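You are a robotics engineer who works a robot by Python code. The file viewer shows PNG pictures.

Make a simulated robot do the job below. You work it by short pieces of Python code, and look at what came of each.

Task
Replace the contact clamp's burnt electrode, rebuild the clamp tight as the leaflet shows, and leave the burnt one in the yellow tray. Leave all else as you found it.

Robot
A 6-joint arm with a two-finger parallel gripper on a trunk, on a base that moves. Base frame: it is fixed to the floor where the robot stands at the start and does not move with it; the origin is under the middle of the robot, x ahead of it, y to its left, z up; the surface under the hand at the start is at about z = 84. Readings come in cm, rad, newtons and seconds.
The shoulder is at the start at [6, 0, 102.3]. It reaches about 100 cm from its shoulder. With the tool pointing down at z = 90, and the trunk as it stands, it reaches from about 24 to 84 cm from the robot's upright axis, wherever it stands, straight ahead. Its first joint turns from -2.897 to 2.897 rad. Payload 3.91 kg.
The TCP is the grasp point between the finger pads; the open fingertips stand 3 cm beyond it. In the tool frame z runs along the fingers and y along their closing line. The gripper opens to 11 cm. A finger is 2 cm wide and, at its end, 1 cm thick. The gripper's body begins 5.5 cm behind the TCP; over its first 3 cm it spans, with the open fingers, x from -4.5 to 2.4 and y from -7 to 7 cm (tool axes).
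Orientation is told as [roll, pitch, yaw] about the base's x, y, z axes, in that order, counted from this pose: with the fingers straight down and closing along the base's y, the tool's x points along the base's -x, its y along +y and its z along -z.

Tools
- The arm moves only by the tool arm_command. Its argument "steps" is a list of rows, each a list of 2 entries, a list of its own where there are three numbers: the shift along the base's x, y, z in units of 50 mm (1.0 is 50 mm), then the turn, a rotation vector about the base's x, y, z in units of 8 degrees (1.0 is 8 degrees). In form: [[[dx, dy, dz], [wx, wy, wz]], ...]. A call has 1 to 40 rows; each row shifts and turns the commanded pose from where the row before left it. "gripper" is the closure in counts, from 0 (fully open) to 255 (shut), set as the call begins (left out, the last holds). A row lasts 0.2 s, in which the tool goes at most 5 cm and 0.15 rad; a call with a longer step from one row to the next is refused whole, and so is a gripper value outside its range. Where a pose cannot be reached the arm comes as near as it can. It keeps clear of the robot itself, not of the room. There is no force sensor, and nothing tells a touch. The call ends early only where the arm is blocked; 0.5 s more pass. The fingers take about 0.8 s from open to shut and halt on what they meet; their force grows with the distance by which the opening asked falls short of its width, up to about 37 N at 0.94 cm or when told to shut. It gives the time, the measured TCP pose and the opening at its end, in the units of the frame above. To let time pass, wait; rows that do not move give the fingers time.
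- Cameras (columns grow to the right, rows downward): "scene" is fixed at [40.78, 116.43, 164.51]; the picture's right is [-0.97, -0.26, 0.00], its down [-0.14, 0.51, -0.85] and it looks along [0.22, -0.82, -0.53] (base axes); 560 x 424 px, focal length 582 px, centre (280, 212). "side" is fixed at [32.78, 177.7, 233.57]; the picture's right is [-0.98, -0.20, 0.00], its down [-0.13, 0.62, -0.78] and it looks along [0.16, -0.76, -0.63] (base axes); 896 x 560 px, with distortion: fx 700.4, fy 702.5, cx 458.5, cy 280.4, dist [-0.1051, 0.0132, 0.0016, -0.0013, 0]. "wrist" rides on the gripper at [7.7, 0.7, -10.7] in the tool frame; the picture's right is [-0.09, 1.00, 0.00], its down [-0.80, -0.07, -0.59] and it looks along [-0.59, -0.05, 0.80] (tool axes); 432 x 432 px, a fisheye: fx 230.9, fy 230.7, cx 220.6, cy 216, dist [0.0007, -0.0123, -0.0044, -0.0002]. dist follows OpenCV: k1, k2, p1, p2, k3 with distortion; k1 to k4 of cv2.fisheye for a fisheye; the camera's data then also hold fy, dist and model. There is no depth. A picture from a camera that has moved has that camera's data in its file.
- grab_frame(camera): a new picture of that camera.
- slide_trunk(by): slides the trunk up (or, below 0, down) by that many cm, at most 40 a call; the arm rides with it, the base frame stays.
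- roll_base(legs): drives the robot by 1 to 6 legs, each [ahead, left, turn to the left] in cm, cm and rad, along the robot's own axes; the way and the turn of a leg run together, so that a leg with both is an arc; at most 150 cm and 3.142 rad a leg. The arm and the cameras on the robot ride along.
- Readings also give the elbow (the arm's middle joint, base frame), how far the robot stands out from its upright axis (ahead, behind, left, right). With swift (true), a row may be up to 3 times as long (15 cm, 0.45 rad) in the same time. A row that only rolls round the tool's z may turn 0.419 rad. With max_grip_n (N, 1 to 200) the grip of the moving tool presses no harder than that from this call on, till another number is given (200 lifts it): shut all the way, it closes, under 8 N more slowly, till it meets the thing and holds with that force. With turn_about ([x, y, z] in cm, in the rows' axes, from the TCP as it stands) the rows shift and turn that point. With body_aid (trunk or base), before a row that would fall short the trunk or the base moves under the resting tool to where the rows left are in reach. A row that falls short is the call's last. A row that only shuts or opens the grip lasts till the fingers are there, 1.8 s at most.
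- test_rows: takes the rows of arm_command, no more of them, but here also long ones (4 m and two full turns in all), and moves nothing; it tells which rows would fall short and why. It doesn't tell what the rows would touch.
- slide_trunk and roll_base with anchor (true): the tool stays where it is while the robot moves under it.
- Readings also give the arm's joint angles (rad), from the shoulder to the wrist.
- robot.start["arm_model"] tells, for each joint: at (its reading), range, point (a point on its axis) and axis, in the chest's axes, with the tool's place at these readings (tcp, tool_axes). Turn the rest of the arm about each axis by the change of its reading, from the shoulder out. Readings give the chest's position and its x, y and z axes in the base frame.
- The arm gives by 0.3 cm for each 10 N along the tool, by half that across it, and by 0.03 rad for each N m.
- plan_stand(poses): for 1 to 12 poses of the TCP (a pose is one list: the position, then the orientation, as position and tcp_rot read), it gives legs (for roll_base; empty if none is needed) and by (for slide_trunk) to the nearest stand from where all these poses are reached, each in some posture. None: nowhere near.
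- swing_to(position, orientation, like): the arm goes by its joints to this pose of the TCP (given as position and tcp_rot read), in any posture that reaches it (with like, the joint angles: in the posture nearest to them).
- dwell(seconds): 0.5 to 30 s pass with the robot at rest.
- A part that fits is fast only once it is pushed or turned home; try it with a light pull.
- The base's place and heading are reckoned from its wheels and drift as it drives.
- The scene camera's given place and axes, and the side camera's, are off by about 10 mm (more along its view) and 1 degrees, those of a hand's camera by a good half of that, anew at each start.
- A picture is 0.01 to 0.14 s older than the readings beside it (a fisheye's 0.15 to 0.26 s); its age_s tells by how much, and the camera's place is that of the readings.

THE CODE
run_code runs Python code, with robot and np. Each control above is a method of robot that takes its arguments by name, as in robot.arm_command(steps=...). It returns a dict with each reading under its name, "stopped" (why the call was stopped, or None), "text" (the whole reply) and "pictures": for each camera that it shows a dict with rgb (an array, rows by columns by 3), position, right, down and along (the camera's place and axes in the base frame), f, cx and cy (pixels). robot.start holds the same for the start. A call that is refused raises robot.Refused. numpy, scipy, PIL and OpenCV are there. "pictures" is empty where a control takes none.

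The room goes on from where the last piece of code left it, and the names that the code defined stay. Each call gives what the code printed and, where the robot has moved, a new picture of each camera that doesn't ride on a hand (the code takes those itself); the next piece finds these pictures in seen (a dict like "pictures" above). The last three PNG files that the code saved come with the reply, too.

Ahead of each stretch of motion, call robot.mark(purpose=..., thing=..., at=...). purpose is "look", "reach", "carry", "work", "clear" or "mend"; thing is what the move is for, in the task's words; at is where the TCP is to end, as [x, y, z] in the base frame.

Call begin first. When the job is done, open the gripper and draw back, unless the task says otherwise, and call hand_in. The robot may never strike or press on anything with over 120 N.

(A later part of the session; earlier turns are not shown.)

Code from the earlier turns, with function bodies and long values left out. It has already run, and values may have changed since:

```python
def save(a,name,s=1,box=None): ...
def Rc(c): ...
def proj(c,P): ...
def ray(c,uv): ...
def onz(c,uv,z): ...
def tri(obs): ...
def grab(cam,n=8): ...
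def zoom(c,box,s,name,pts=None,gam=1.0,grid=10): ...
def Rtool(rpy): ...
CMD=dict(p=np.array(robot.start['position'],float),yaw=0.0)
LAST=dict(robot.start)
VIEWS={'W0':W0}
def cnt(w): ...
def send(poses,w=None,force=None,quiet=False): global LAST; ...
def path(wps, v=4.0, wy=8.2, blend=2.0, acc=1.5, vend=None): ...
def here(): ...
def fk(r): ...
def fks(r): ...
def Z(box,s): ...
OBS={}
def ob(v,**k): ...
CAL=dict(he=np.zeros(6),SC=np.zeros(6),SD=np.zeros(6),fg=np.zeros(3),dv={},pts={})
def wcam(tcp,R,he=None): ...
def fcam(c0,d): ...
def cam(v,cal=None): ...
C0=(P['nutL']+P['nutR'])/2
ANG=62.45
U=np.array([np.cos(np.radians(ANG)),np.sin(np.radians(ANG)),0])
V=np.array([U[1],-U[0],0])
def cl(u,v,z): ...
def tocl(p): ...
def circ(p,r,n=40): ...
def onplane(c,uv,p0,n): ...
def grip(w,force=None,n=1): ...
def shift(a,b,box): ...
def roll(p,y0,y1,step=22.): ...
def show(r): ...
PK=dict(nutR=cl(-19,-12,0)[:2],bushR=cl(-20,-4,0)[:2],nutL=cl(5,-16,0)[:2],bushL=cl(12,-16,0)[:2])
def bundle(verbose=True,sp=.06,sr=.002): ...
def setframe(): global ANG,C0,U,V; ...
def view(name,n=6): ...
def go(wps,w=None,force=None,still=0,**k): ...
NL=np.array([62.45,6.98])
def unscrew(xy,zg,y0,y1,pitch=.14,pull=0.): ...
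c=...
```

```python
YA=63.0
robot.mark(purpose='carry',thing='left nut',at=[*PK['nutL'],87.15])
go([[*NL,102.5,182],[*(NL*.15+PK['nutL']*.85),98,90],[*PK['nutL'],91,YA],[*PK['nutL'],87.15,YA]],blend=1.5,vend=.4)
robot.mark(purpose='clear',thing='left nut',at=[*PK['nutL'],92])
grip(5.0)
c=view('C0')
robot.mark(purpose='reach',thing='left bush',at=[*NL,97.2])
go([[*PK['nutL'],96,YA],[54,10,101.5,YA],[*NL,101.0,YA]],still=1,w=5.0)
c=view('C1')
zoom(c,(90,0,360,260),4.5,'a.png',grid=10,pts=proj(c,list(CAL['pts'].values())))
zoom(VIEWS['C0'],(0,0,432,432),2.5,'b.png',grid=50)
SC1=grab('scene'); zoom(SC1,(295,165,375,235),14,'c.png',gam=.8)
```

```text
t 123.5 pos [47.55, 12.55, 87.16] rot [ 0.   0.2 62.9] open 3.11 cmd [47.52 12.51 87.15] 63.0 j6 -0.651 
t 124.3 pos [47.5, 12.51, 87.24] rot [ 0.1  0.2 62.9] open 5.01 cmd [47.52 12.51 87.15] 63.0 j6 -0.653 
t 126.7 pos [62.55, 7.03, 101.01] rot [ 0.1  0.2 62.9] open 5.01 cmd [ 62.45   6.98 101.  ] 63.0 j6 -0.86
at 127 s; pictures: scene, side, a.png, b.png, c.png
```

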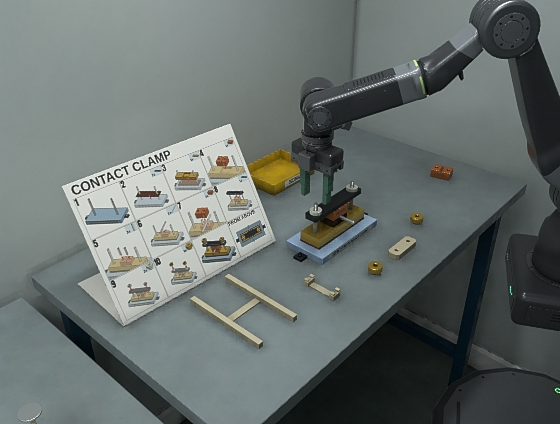

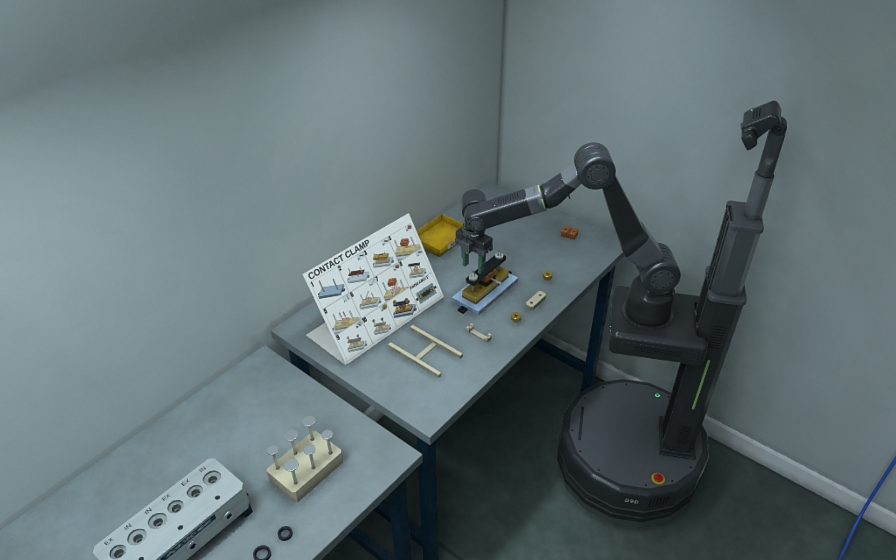

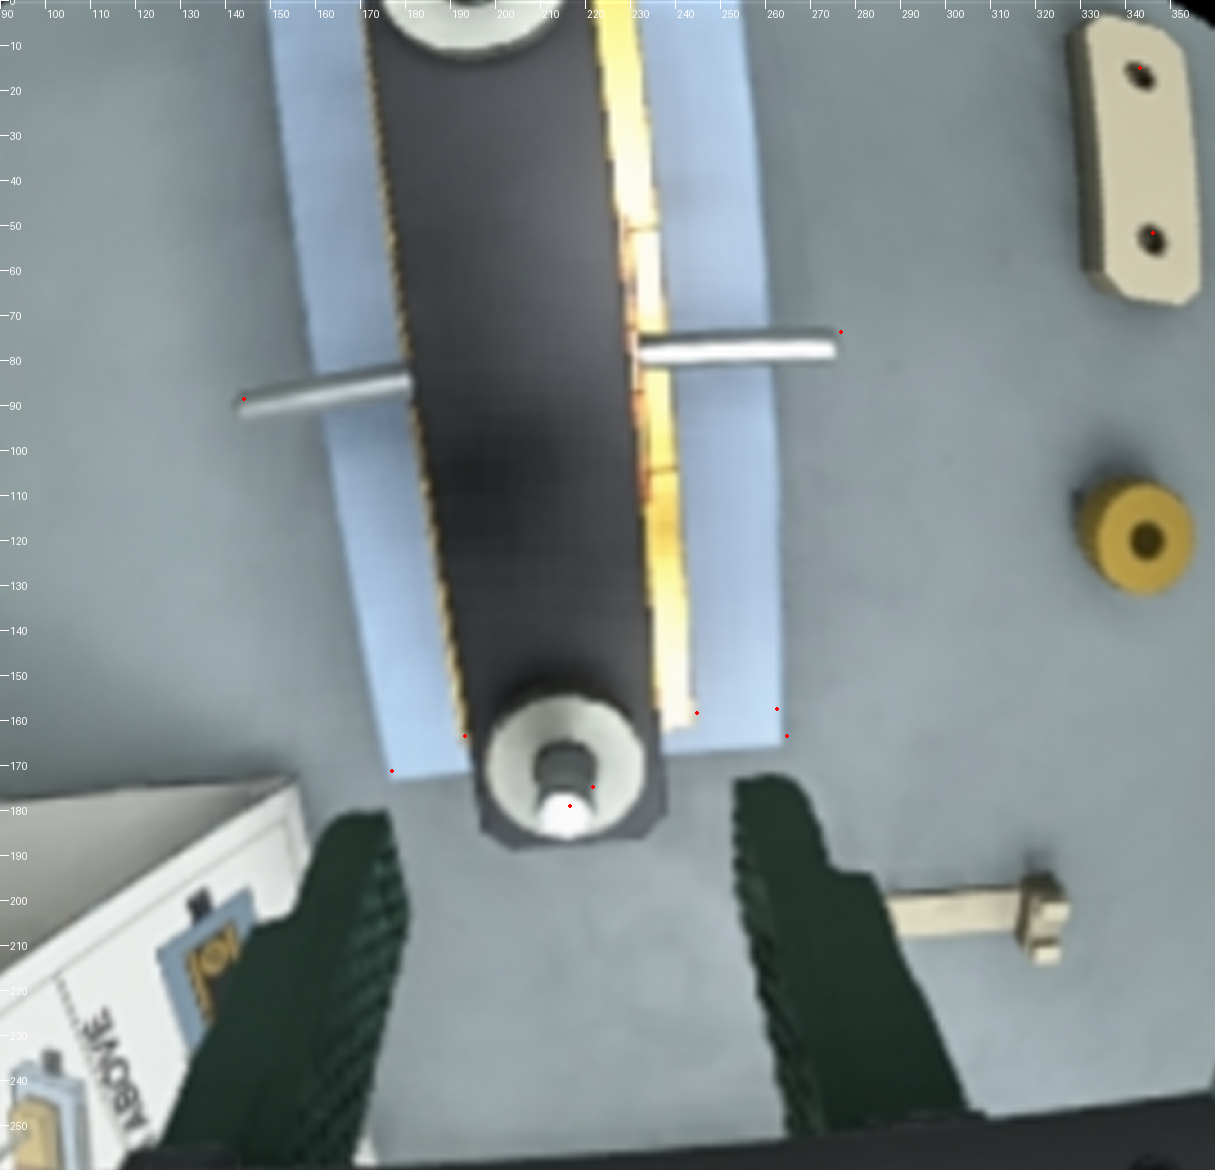

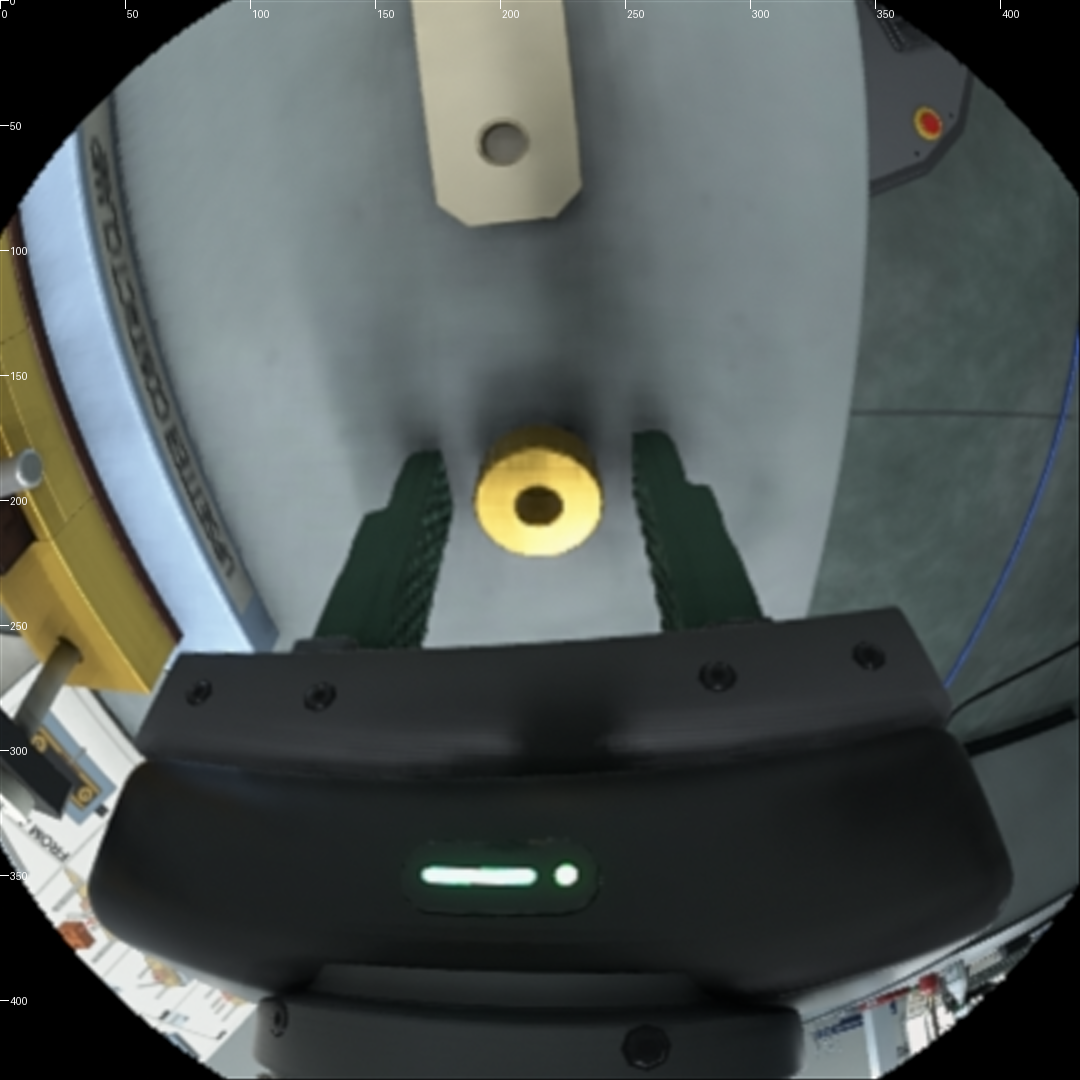

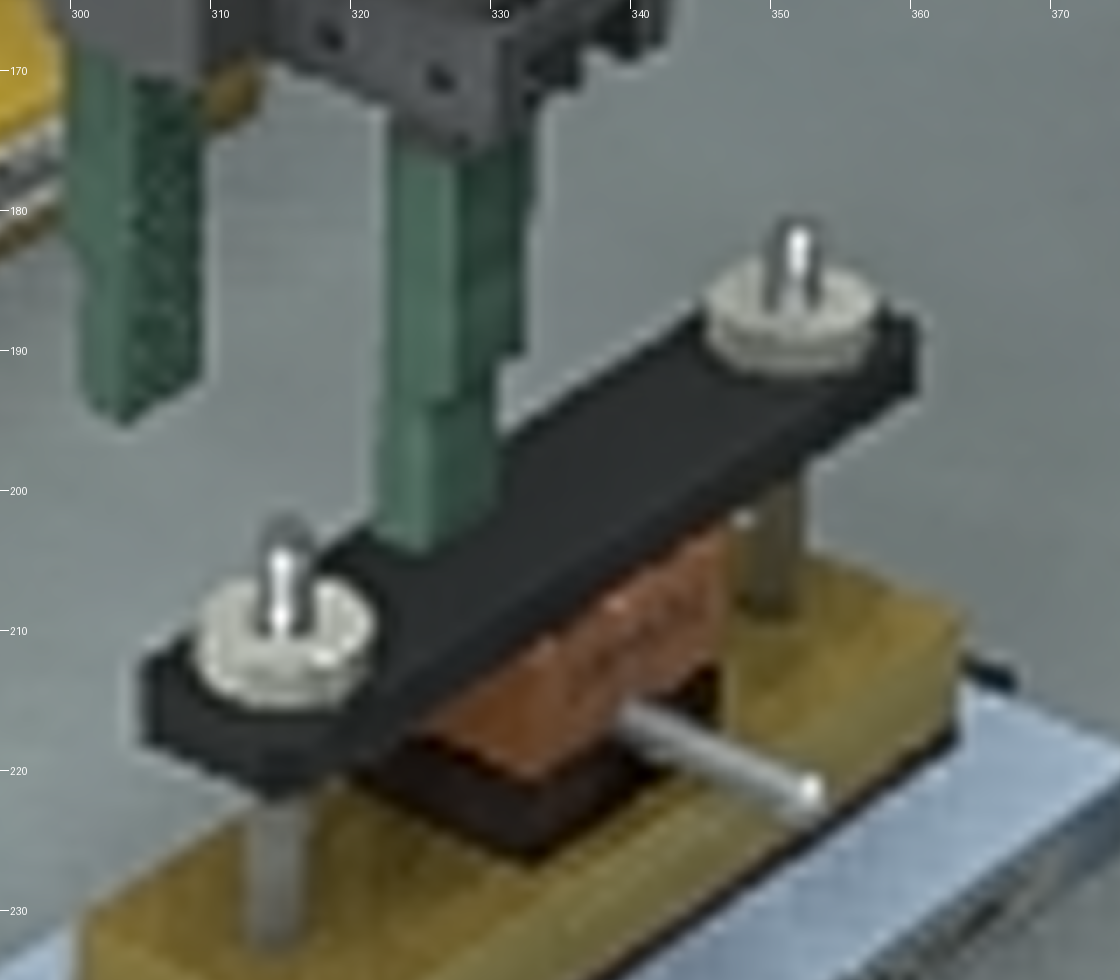

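```python
z=Z((90,0),4.5)
ob('C1',bFL=z(389,781),bNL=z(783,744),yNL=z(694,725),rodN=z(836,344),rodF=z(236,408),ph1=z(1152,240),ph2=z(1140,76),studL=z(566,814),bushL=z(566,765),barA=z(483,831),barB=z(512,851),barC=z(645,838),barD=z(668,813),pnL=z(1147,541))
z=Z((295,165),14)
SCx=dict(studL=z(285,523),studR=z(796,213),bushL=z(285,625),bushR=z(793,303))
ob('SC',**SCx)
zoom(VIEWS['B1'],(150,70,340,260),6.5,'a.png',grid=10)
zoom(VIEWS['B1'],(30,80,140,180),9,'b.png',grid=10)
zoom(VIEWS['L5'],(130,70,432,260),4.5,'c.png',grid=10)
```

```text
at 127 s; pictures: a.png, b.png, c.png
```

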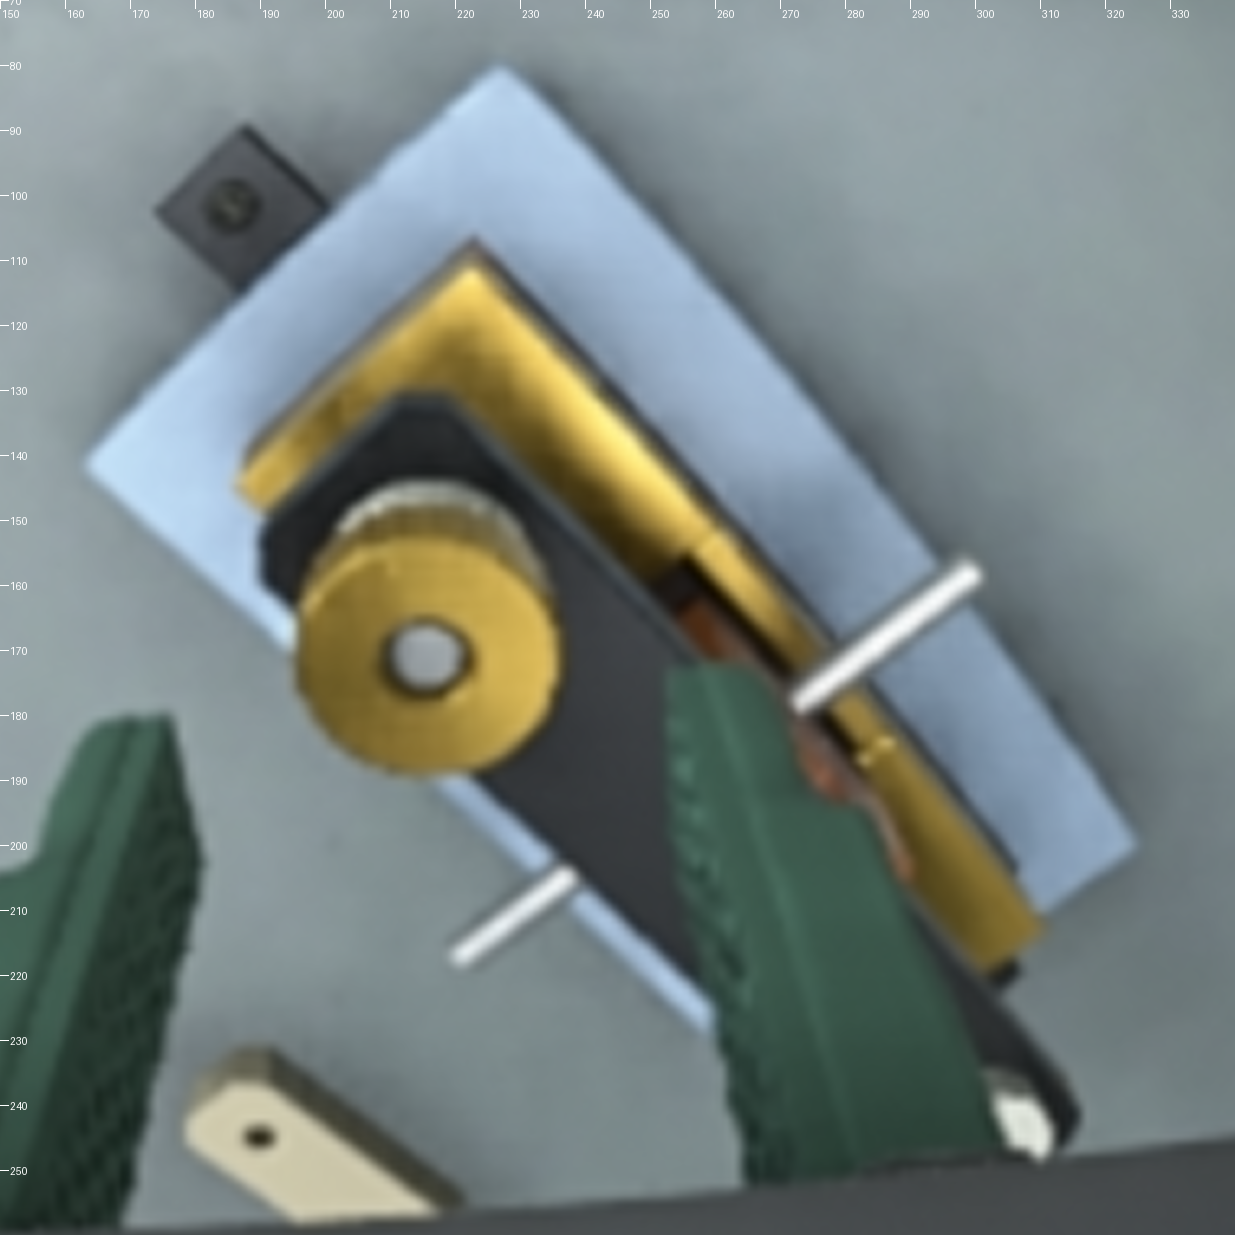

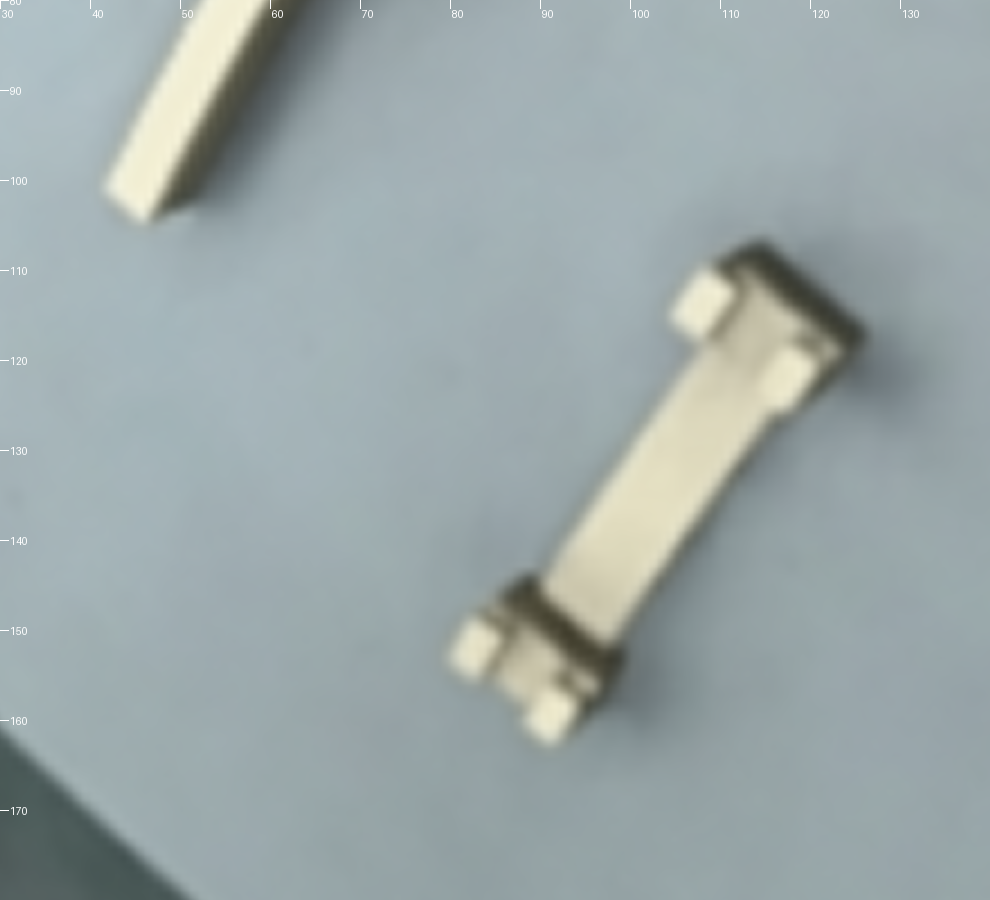

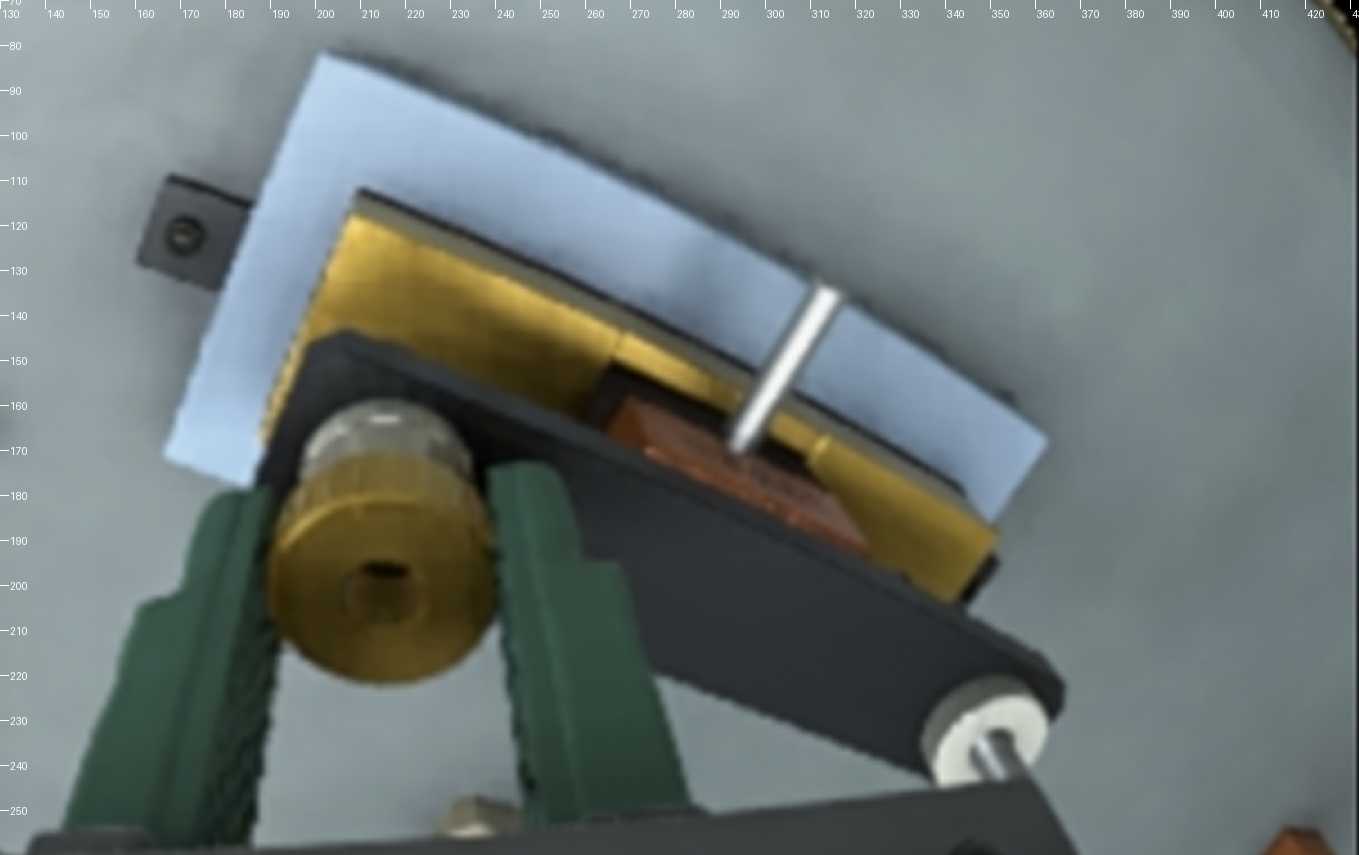

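```python
z=Z((150,70),6.5)
ob('B1',bFL=z(501,61),bNL=z(82,463),bFR=z(1140,846),yFL=z(472,262),yNL=z(233,488),yFR=z(1047,930),scrL=z(234,208),nutL=z(428,661),studL=z(426,657),rodF=z(979,566),rodN=z(455,961),ph1=z(260,1137),barB=z(399,403),barA=z(449,405),barC=z(258,545),barD=z(259,582))
z=Z((130,70),4.5)
ob('L5',bFL=z(322,51),bNL=z(162,456),bFR=z(1050,438),yFL=z(354,212),yFR=z(999,538),scrL=z(185,235),rodF=z(830,287),bushR=z(991,745))
z=Z((30,80),9); ob('B1',r1=z(703,303),r2=z(787,377),r3=z(474,648),r4=z(551,713),Hn=z(124,205))
z=Z((180,260),7); ob('SC',r1=z(885,130),r2=z(920,103),r3=z(1065,229),r4=z(1098,197),Hn=z(806,385),Hf=z(323,103),Hn2=z(566,577),Hf2=z(79,258))
z=Z((90,0),4.5); ob('C1',r3=z(1047,956),r4=z(1053,912))
z=Z((0,30),5); ob('W5',r3=z(58,623),r4=z(92,642))
ob('A2',); z=Z((150,130),7); ob('B2',nutL=z(458,505),bNL=z(33,172),yNL=z(218,207),rodN=z(497,786))
LEVEL=[['nutL','nutR'],['bNL','bNR','bFL','bFR'],['ph1','ph2'],['h1','h2'],['rodN','rodF'],['yFR','yFL','yNR','yNL'],['scr','scrL'],['r1','r2','r3','r4'],['barA','barB','barC','barD'],['bushL','bushR']]
bundle(); setframe()
S=cam('SC')
for n in ['Hn','Hf','Hn2','Hf2']: print(n,tocl(onz(S,OBS[n]['SC'],CAL['pts']['Hn'][2])))
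```

```text
cost 82.1 he [0.01 0.33 0.05] [-0.35  0.05  0.3 ] +- [0.04 0.03 0.08] fg [-0.03  0.08 -0.  ]
A1 [-0.01  0.02 -0.01] [-0.01  0.03 -0.03]
A2 [-0.01  0.02 -0.01] [-0.01  0.    0.05]
B1 [-0. -0.  0.] [-0.06 -0.03  0.06]
B2 [-0.04 -0.02  0.05] [-0.01  0.    0.05]
C1 [-0.02 -0.04 -0.06] [-0.06  0.03 -0.01]
L5 [-0.03  0.05 -0.09] [ 0.09 -0.01 -0.03]
R5 [ 0.04  0.02 -0.08] [-0.09  0.04 -0.21]
W0 [ 0.04 -0.02  0.05] [ 0.08 -0.06 -0.06]
W1 [-0.01 -0.02  0.14] [-0.03 -0.1   0.06]
W2 [-0.12 -0.08  0.17] [ 0.03 -0.09  0.23]
W3 [-0.11  0.05  0.17] [ 0.03 -0.09  1.34]
W5 [ 0.03 -0.02  0.16] [0.12 0.05 0.02]
nutL [62.53  6.99 96.88] [7.07 0.1 ] [0.04 0.04 0.08] {'SC': 0.2, 'SD': 0.1, 'W0': 0.1, 'W3': 0.2, 'W5': 0.1, 'R5': 0.1, 'B1': 0.2, 'B2': 0.1}
nutR [56.12 -5.48 96.86] [-6.95  0.06] [0.04 0.03 0.08] {'SC': 0.0, 'SD': 0.1, 'W0': 0.6, 'W1': 0.2, 'W2': 0.2, 'W3': 0.2, 'W5': 0.2}
bNL [59.5  13.   85.95] [11.05 -5.34] [0.05 0.04 0.09] {'SC': 0.4, 'SD': 0.2, 'W0': 0.2, 'A1': 0.1, 'A2': 0.2, 'C1': 0.5, 'B1': 0.5, 'L5': 0.4, 'B2': 0.3}
bNR [49.46 -6.54 85.95] [-10.92  -5.38] [0.05 0.05 0.09] {'SC': 0.1, 'SD': 0.1, 'W0': 0.1, 'W1': 0.3, 'W2': 0.3}
bFL [69.18  8.04 85.95] [11.04  5.55] [0.05 0.04 0.09] {'SC': 0.2, 'SD': 0.1, 'W3': 0.2, 'R5': 0.3, 'C1': 0.0, 'B1': 0.4, 'L5': 0.1}
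rodN [54.    3.48 90.59] [ 0.07 -5.9 ] [0.04 0.03 0.09] {'SC': 0.4, 'SD': 0.0, 'W0': 1.0, 'W1': 0.7, 'W2': 0.2, 'W3': 0.3, 'W5': 1.2, 'R5': 0.8, 'C1': 0.5, 'B1': 0.5, 'B2': 0.5}
ph1 [43.55  5.01 85.53] [ -3.32 -15.9 ] [0.04 0.04 0.08] {'SC': 0.1, 'SD': 0.2, 'W0': 0.1, 'W2': 0.2, 'W5': 0.2, 'A1': 0.0, 'A2': 0.1, 'C1': 0.1, 'B1': 0.2}
ph2 [41.26  0.55 85.53] [ -8.33 -15.91] [0.04 0.04 0.08] {'SC': 0.2, 'SD': 0.1, 'W0': 0.1, 'W2': 0.1, 'R5': 0.0, 'A1': 0.2, 'A2': 0.1, 'C1': 0.3}
h1 [ 36.21 -38.05  86.51] [-45.01  -2.86] [0.09 0.09 0.19] {'SC': 0.0, 'W0': 0.0}
h2 [ 32.94 -37.13  86.51] [-45.68  -6.19] [0.08 0.09 0.19] {'SC': 0.4, 'W0': 0.1, 'W1': 0.2}
yNR [52.71 -5.96 88.77] [-8.93 -2.76] [0.06 0.06 0.09] {'SC': 0.4, 'W1': 0.1}
yNL [60.96 10.   88.78] [ 9.04 -2.66] [0.04 0.04 0.09] {'SC': 0.4, 'A1': 0.1, 'C1': 0.2, 'B1': 0.2, 'B2': 0.4}
bFR [ 59.21 -11.52  85.96] [-10.92   5.56] [0.04 0.04 0.09] {'W1': 0.5, 'W2': 0.5, 'W3': 0.1, 'W5': 0.3, 'R5': 0.2, 'B1': 0.4, 'L5': 0.5}
rodF [64.65 -1.94 90.59] [0.08 6.05] [0.03 0.04 0.09] {'W1': 0.7, 'W2': 0.5, 'W3': 0.6, 'W5': 1.0, 'R5': 0.4, 'C1': 0.8, 'B1': 0.2, 'L5': 0.3}
scr [ 53.7  -10.32  85.05] [-12.36   0.11] [0.05 0.04 0.11] {'W1': 0.6, 'W2': 0.4, 'W3': 0.2, 'W5': 0.4, 'R5': 0.5}
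scrL [65.02 11.76 85.07] [12.46  0.15] [0.05 0.06 0.11] {'W5': 0.4, 'R5': 0.4, 'B1': 0.5, 'L5': 0.2}
yFR [57.7  -8.53 88.78] [-8.94  2.85] [0.04 0.04 0.09] {'W5': 0.2, 'R5': 0.8, 'B1': 0.2, 'L5': 0.4}
yFL [65.92  7.48 88.77] [9.05 2.9 ] [0.04 0.04 0.09] {'W5': 0.4, 'R5': 0.4, 'B1': 0.4, 'L5': 0.2}
bNLb [59.43 12.96 84.14] [10.98 -5.38] [0.08 0.07 0.1 ] {'A1': 0.1, 'A2': 0.0, 'SC': 0.1}
studL [62.5   6.99 96.74] [7.06 0.08] [0.04 0.04 0.09] {'C1': 0.1, 'SC': 0.2, 'B1': 0.1}
bushL [62.51  6.96 94.85] [7.04 0.1 ] [0.05 0.05 0.1 ] {'C1': 0.0, 'SC': 0.2}
barA [64.86  7.55 94.08] [8.63 1.92] [0.05 0.04 0.09] {'C1': 0.3, 'B1': 0.3}
barB [64.66  8.19 94.08] [9.11 1.45] [0.05 0.05 0.09] {'C1': 0.7, 'B1': 0.6}
barC [62.24  9.35 94.1 ] [ 9.04 -1.23] [0.05 0.04 0.09] {'C1': 0.5, 'B1': 0.5}
barD [61.64  9.16 94.08] [ 8.6  -1.68] [0.04 0.04 0.09] {'C1': 0.2, 'B1': 0.2}
bushR [56.08 -5.66 94.86] [-7.13  0.11] [0.07 0.08 0.1 ] {'SC': 0.3, 'L5': 0.2}
r1 [61.3  20.94 85.83] [18.94 -7.34] [0.07 0.08 0.1 ] {'B1': 0.0, 'SC': 0.1}
r2 [60.51 19.43 85.83] [17.23 -7.35] [0.07 0.07 0.1 ] {'B1': 0.1, 'SC': 0.2}
r3 [55.09 24.18 85.82] [ 19.   -14.34] [0.07 0.08 0.1 ] {'B1': 0.2, 'SC': 0.3, 'C1': 0.3, 'W5': 0.4}
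r4 [54.37 22.62 85.83] [ 17.28 -14.27] [0.07 0.08 0.1 ] {'B1': 0.4, 'SC': 0.2, 'C1': 0.2, 'W5': 0.5}
Hn [61.08 32.4  85.37] [ 29.04 -12.75] [0.09 0.11 0.12] {'B1': 0.1, 'SC': 0.1}
[59.32384988  0.75334207 96.87073671] 62.797594317657214 14.024318773596418
Hn [ 28.93 -12.93  85.37]
Hf [29.07  6.98 85.37]
Hn2 [ 39.04 -13.09  85.37]
Hf2 [39.07  6.99 85.37]
at 127 s; pictures: none, as the robot has not moved
```

```python
NL=np.array([62.52,6.98]); NR=np.array([56.11,-5.49]); YA=62.8
go([[*NL,97.2,YA]],w=4.4,v=2.5,vend=.8)
grip(0,20)
c=view('C2')
zoom(c,(150,130,290,250),7,'a.png')
if 2.4<LAST['opening']<3.0:
    PK['bushL']=cl(11.5,-17,0)[:2]
    robot.mark(purpose='carry',thing='left bush',at=[*PK['bushL'],88.2])
    go([[*NL,102.3,YA],[*(NL*.2+PK['bushL']*.8),100,YA],[*PK['bushL'],94,YA],[*PK['bushL'],90,YA]],blend=1.2,acc=.8,still=1)
    c=view('C3'); zoom(c,(100,100,340,280),5,'b.png')
    S=grab('scene'); u=proj(cam('SC'),[*PK['bushL'],87])[0].astype(int)
    zoom(S,(u[0]-25,u[1]-25,u[0]+25,u[1]+25),18,'c.png',gam=.8,pts=proj(cam('SC'),np.vstack([circ([*PK['bushL'],90-97.2+94.85],1.4),circ([*PK['bushL'],90-97.2+93.1],.8)])))
```

```text
t 127.9 pos [62.53, 6.93, 97.11] rot [-0.2 -0.1 62.9] open 4.41 cmd [62.52  6.98 97.2 ] 62.8 j6 -0.86 
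t 129.4 pos [62.57, 6.92, 97.12] rot [-0.1  0.1 62.9] open 2.71 cmd [62.52  6.98 97.2 ] 62.8 j6 -0.86 
t 132.4 pos [49.39, 18.83, 90.07] rot [ 0.   0.2 62.9] open 2.71 cmd [49.46 18.75 90.  ] 62.8 j6 -0.552
at 132 s; pictures: scene, side, a.png, b.png, c.png
```

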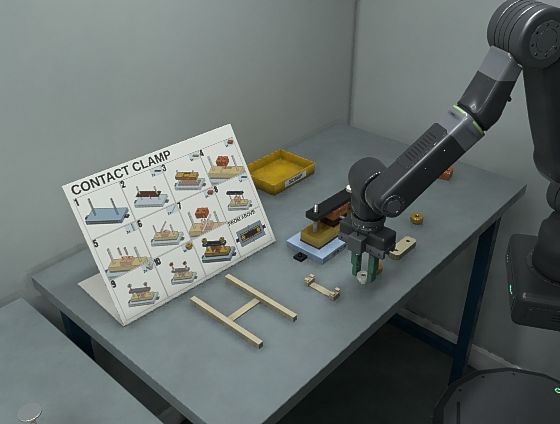

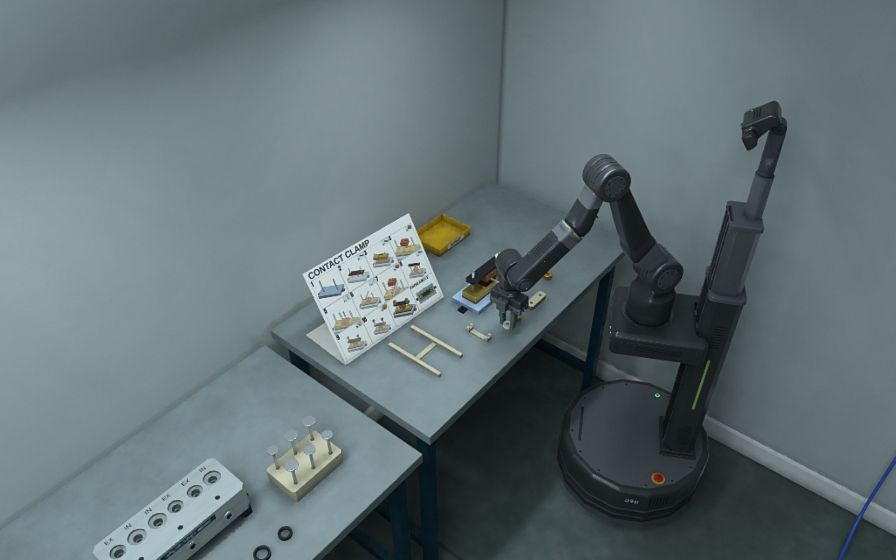

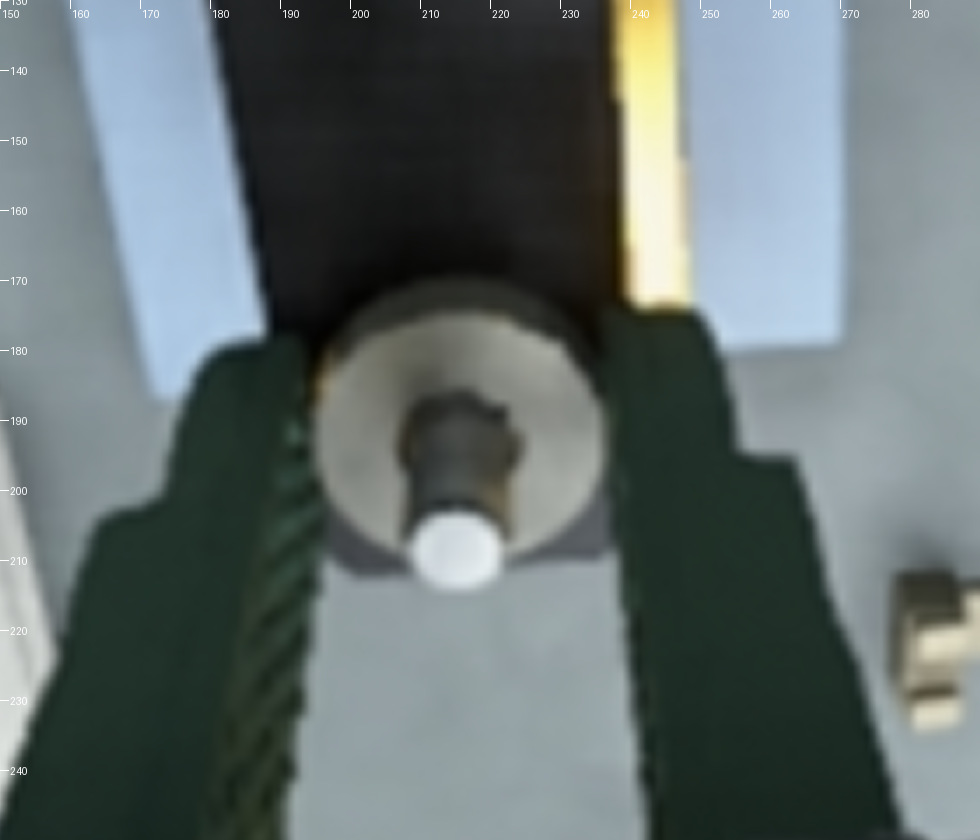

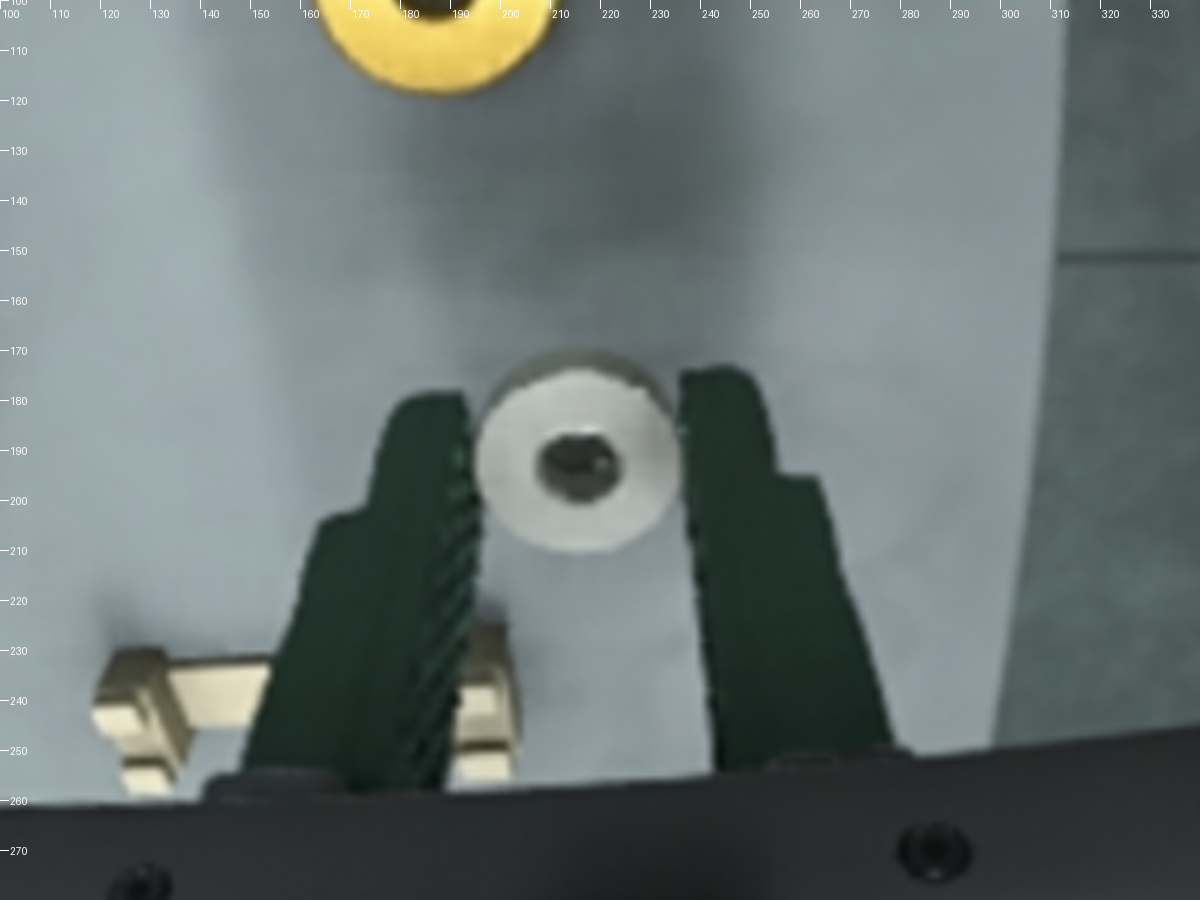

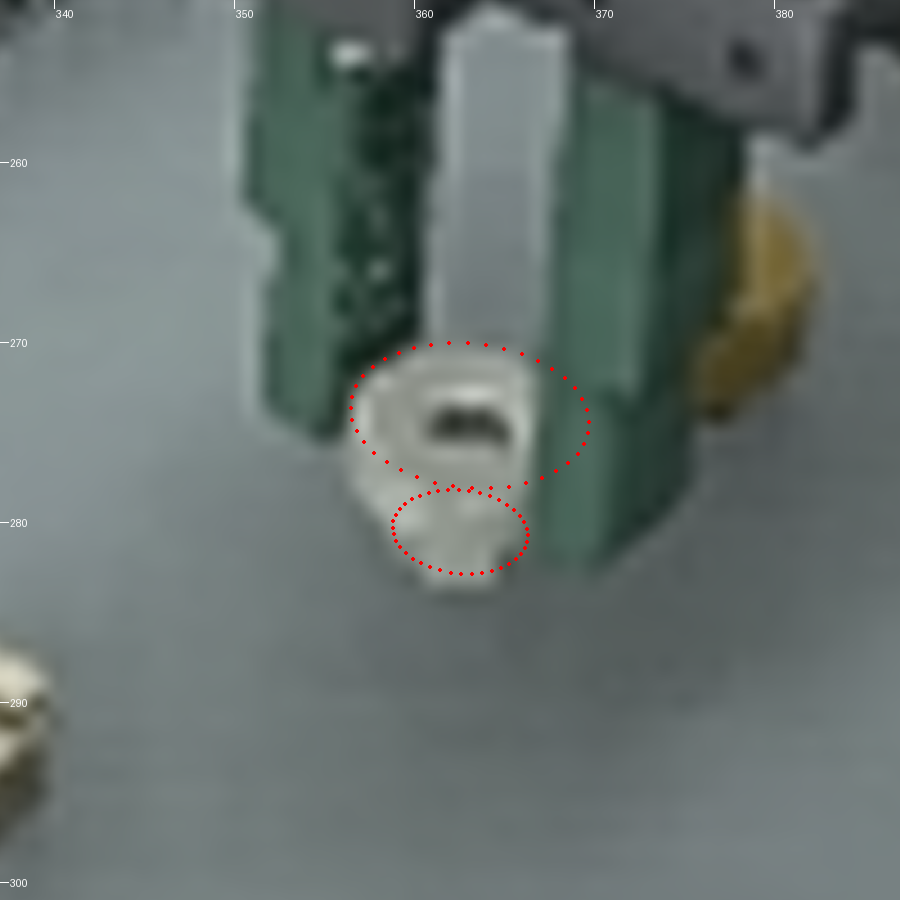

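```python
go([[*PK['bushL'],88.25,YA]],v=1.2,acc=1,vend=.25,still=1); print(fks(LAST))
robot.mark(purpose='clear',thing='left bush',at=[*PK['bushL'],93])
grip(4.4)
c=view('C4'); zoom(c,(150,130,290,250),7,'a.png')
robot.mark(purpose='reach',thing='right bush',at=[*NR,97.2])
go([[*PK['bushL'],97,YA],[51,8,101.5,YA],[*NR,101.5,YA],[*NR,97.2,YA]],blend=2,vend=.8,still=1)
c=view('C5'); zoom(c,(100,0,340,260),4.5,'b.png',pts=proj(c,np.vstack([circ([*NR,94.85],1.4),circ([*NR,96.72],.42)])))
S=grab('scene'); zoom(S,(330,240,400,300),14,'c.png',gam=.8)
```

```text
t 133.5 pos [49.39, 18.82, 88.27] rot [ 0.   0.2 62.9] open 2.71 cmd [49.46 18.75 88.25] 62.8 j6 -0.552 
(array([49.34, 18.82, 88.32]), array([-0.04,  0.22, 63.  ]))
t 134.4 pos [49.56, 18.79, 88.27] rot [ 0.1  0.3 62.9] open 4.43 cmd [49.46 18.75 88.25] 62.8 j6 -0.552 
t 137.4 pos [56.29, -5.65, 97.2] rot [ 0.1  0.3 63. ] open 4.43 cmd [56.11 -5.49 97.2 ] 62.8 j6 -1.079
at 137 s; pictures: scene, side, a.png, b.png, c.png
```

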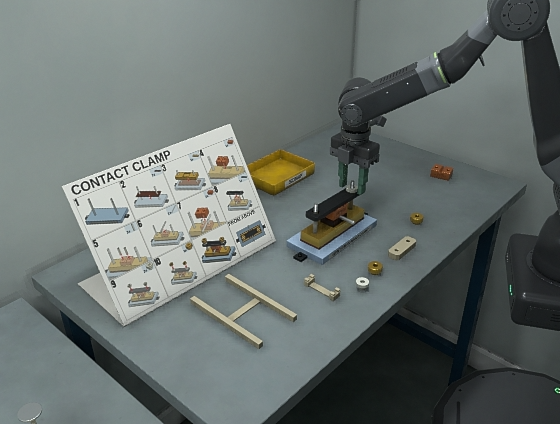

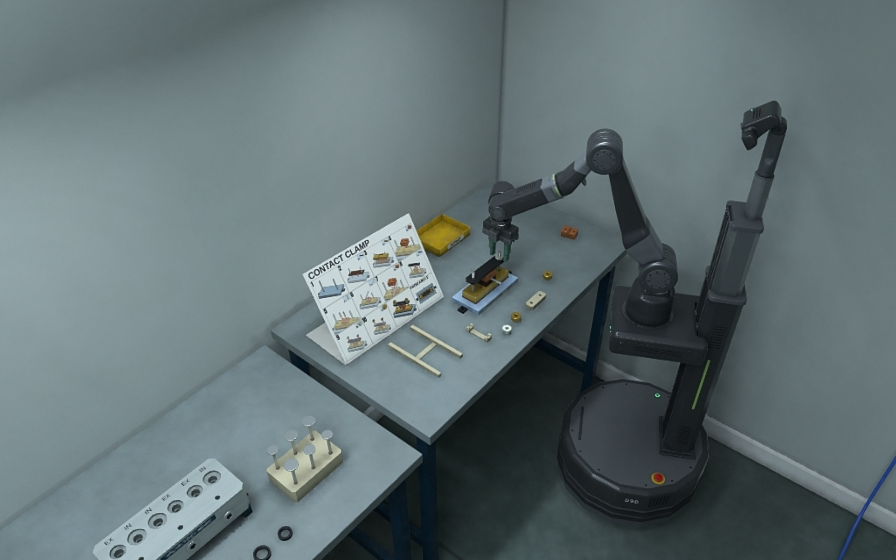

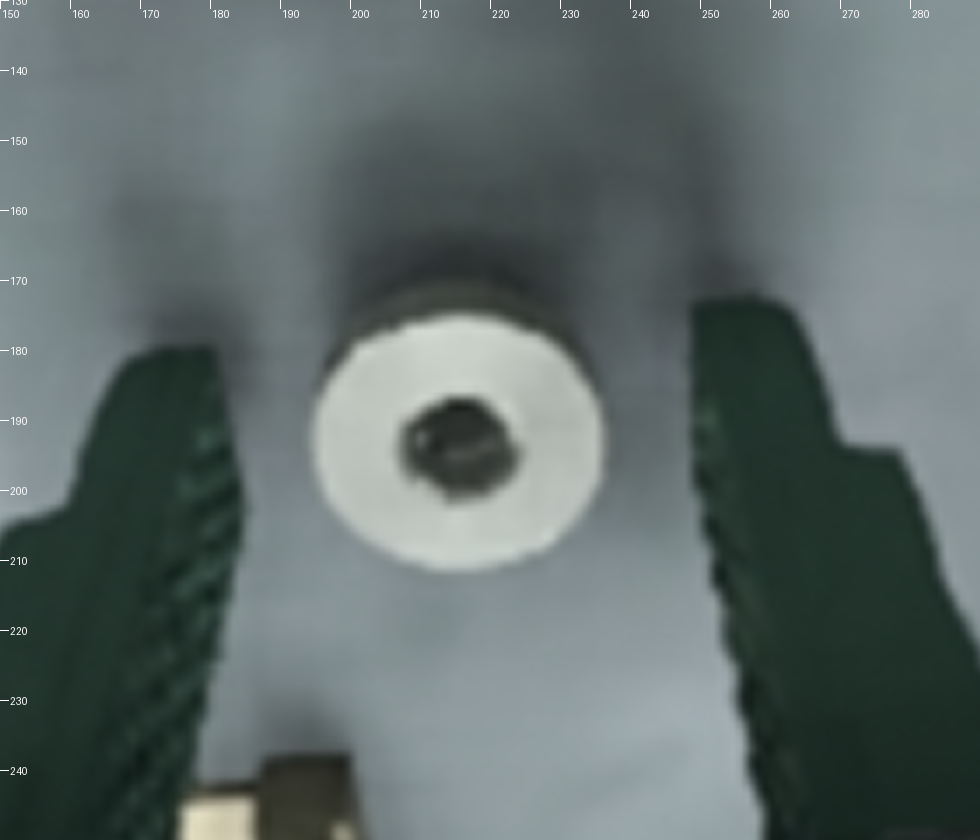

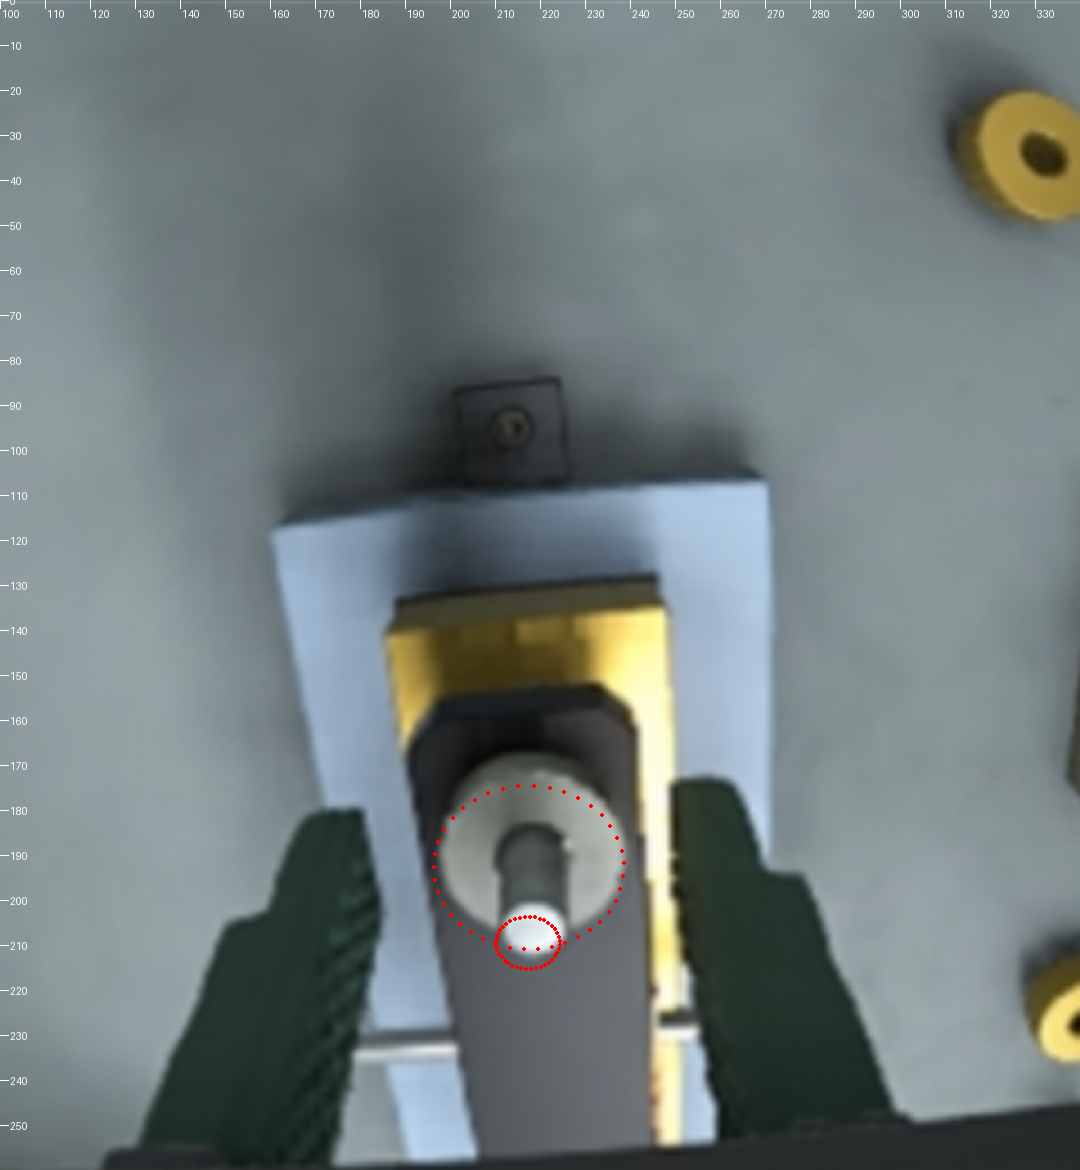

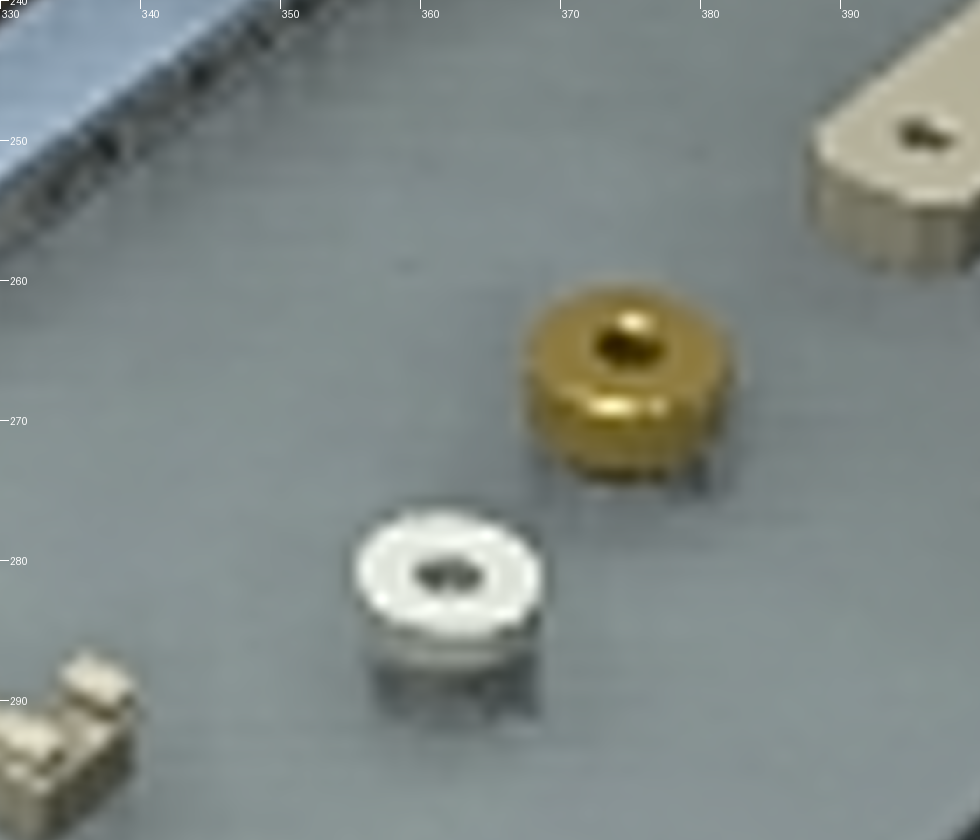

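```python
def TC(): return wcam(np.zeros(3),np.eye(3))
def intool(uv,zt):
    c=TC(); return onz(c,uv,zt)
def toworld(d,yaw=None):
    return Rtool(np.radians([0,0,CMD['yaw'] if yaw is None else yaw]))@np.array([d[0],d[1],0])
print('ref bush',intool((215.6,192.6),2.33),'ref nut',intool((215.2,202),1.2))
d=intool((218.3,189.3),2.35); print(d,toworld(d))
tgt=CMD['p']+toworld(d)*[1,1,0]*.8
send([[*tgt,YA]],quiet=True); grip(0,20)
c=view('C6'); zoom(c,(150,130,290,250),7,'a.png')
GR=CMD['p'][:2].copy()
if 2.4<LAST['opening']<3.0:
    PK['bushR']=cl(-19,-4.5,0)[:2]
    robot.mark(purpose='carry',thing='right bush',at=[*PK['bushR'],88.25])
    go([[*GR,102.3,YA],[*(GR*.15+PK['bushR']*.85),100.5,YA],[*PK['bushR'],95,YA],[*PK['bushR'],88.25,YA]],blend=1.2,acc=.8,vend=.35,still=1)
    c=view('C7')
    robot.mark(purpose='clear',thing='right bush',at=[*PK['bushR'],93])
    grip(4.4)
    c=view('C8'); zoom(c,(150,130,290,250),7,'b.png')
    robot.mark(purpose='reach',thing='clamp bar',at=list(cl(0,0,96.2)))
    go([[*PK['bushR'],98,YA],[*cl(-12,-2,101.5),YA],[*cl(0,0,101.5),YA],[*cl(0,0,99),YA]],w=5.4,still=1)
    c=view('D0'); zoom(c,(100,0,340,260),4.5,'c.png',pts=proj(c,list(CAL['pts'].values())))
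```

```text
ref bush [0.06461767 0.00248285 2.33      ] ref nut [ 0.05622766 -0.01013953  1.2       ]
[0.28533493 0.20334889 2.35      ] [-0.31128784 -0.16083121  0.        ]
t 139.3 pos [55.98, -5.78, 97.2] rot [-0.2  0.2 62.8] open 2.67 cmd [55.86 -5.62 97.2 ] 62.8 j6 -1.08 
t 142.6 pos [46.57, -14.17, 88.25] rot [-0.1 -0.1 63. ] open 2.66 cmd [ 46.64 -14.09  88.25] 62.8 j6 -1.283 
t 144.1 pos [46.55, -14.15, 88.19] rot [-0.1 -0.1 63. ] open 4.34 cmd [ 46.64 -14.09  88.25] 62.8 j6 -1.281 
t 146.7 pos [59.24, 0.88, 98.9] rot [ 0.  0. 63.] open 5.35 cmd [59.32  0.75 99.  ] 62.8 j6 -0.96
at 147 s; pictures: scene, side, a.png, b.png, c.png
```

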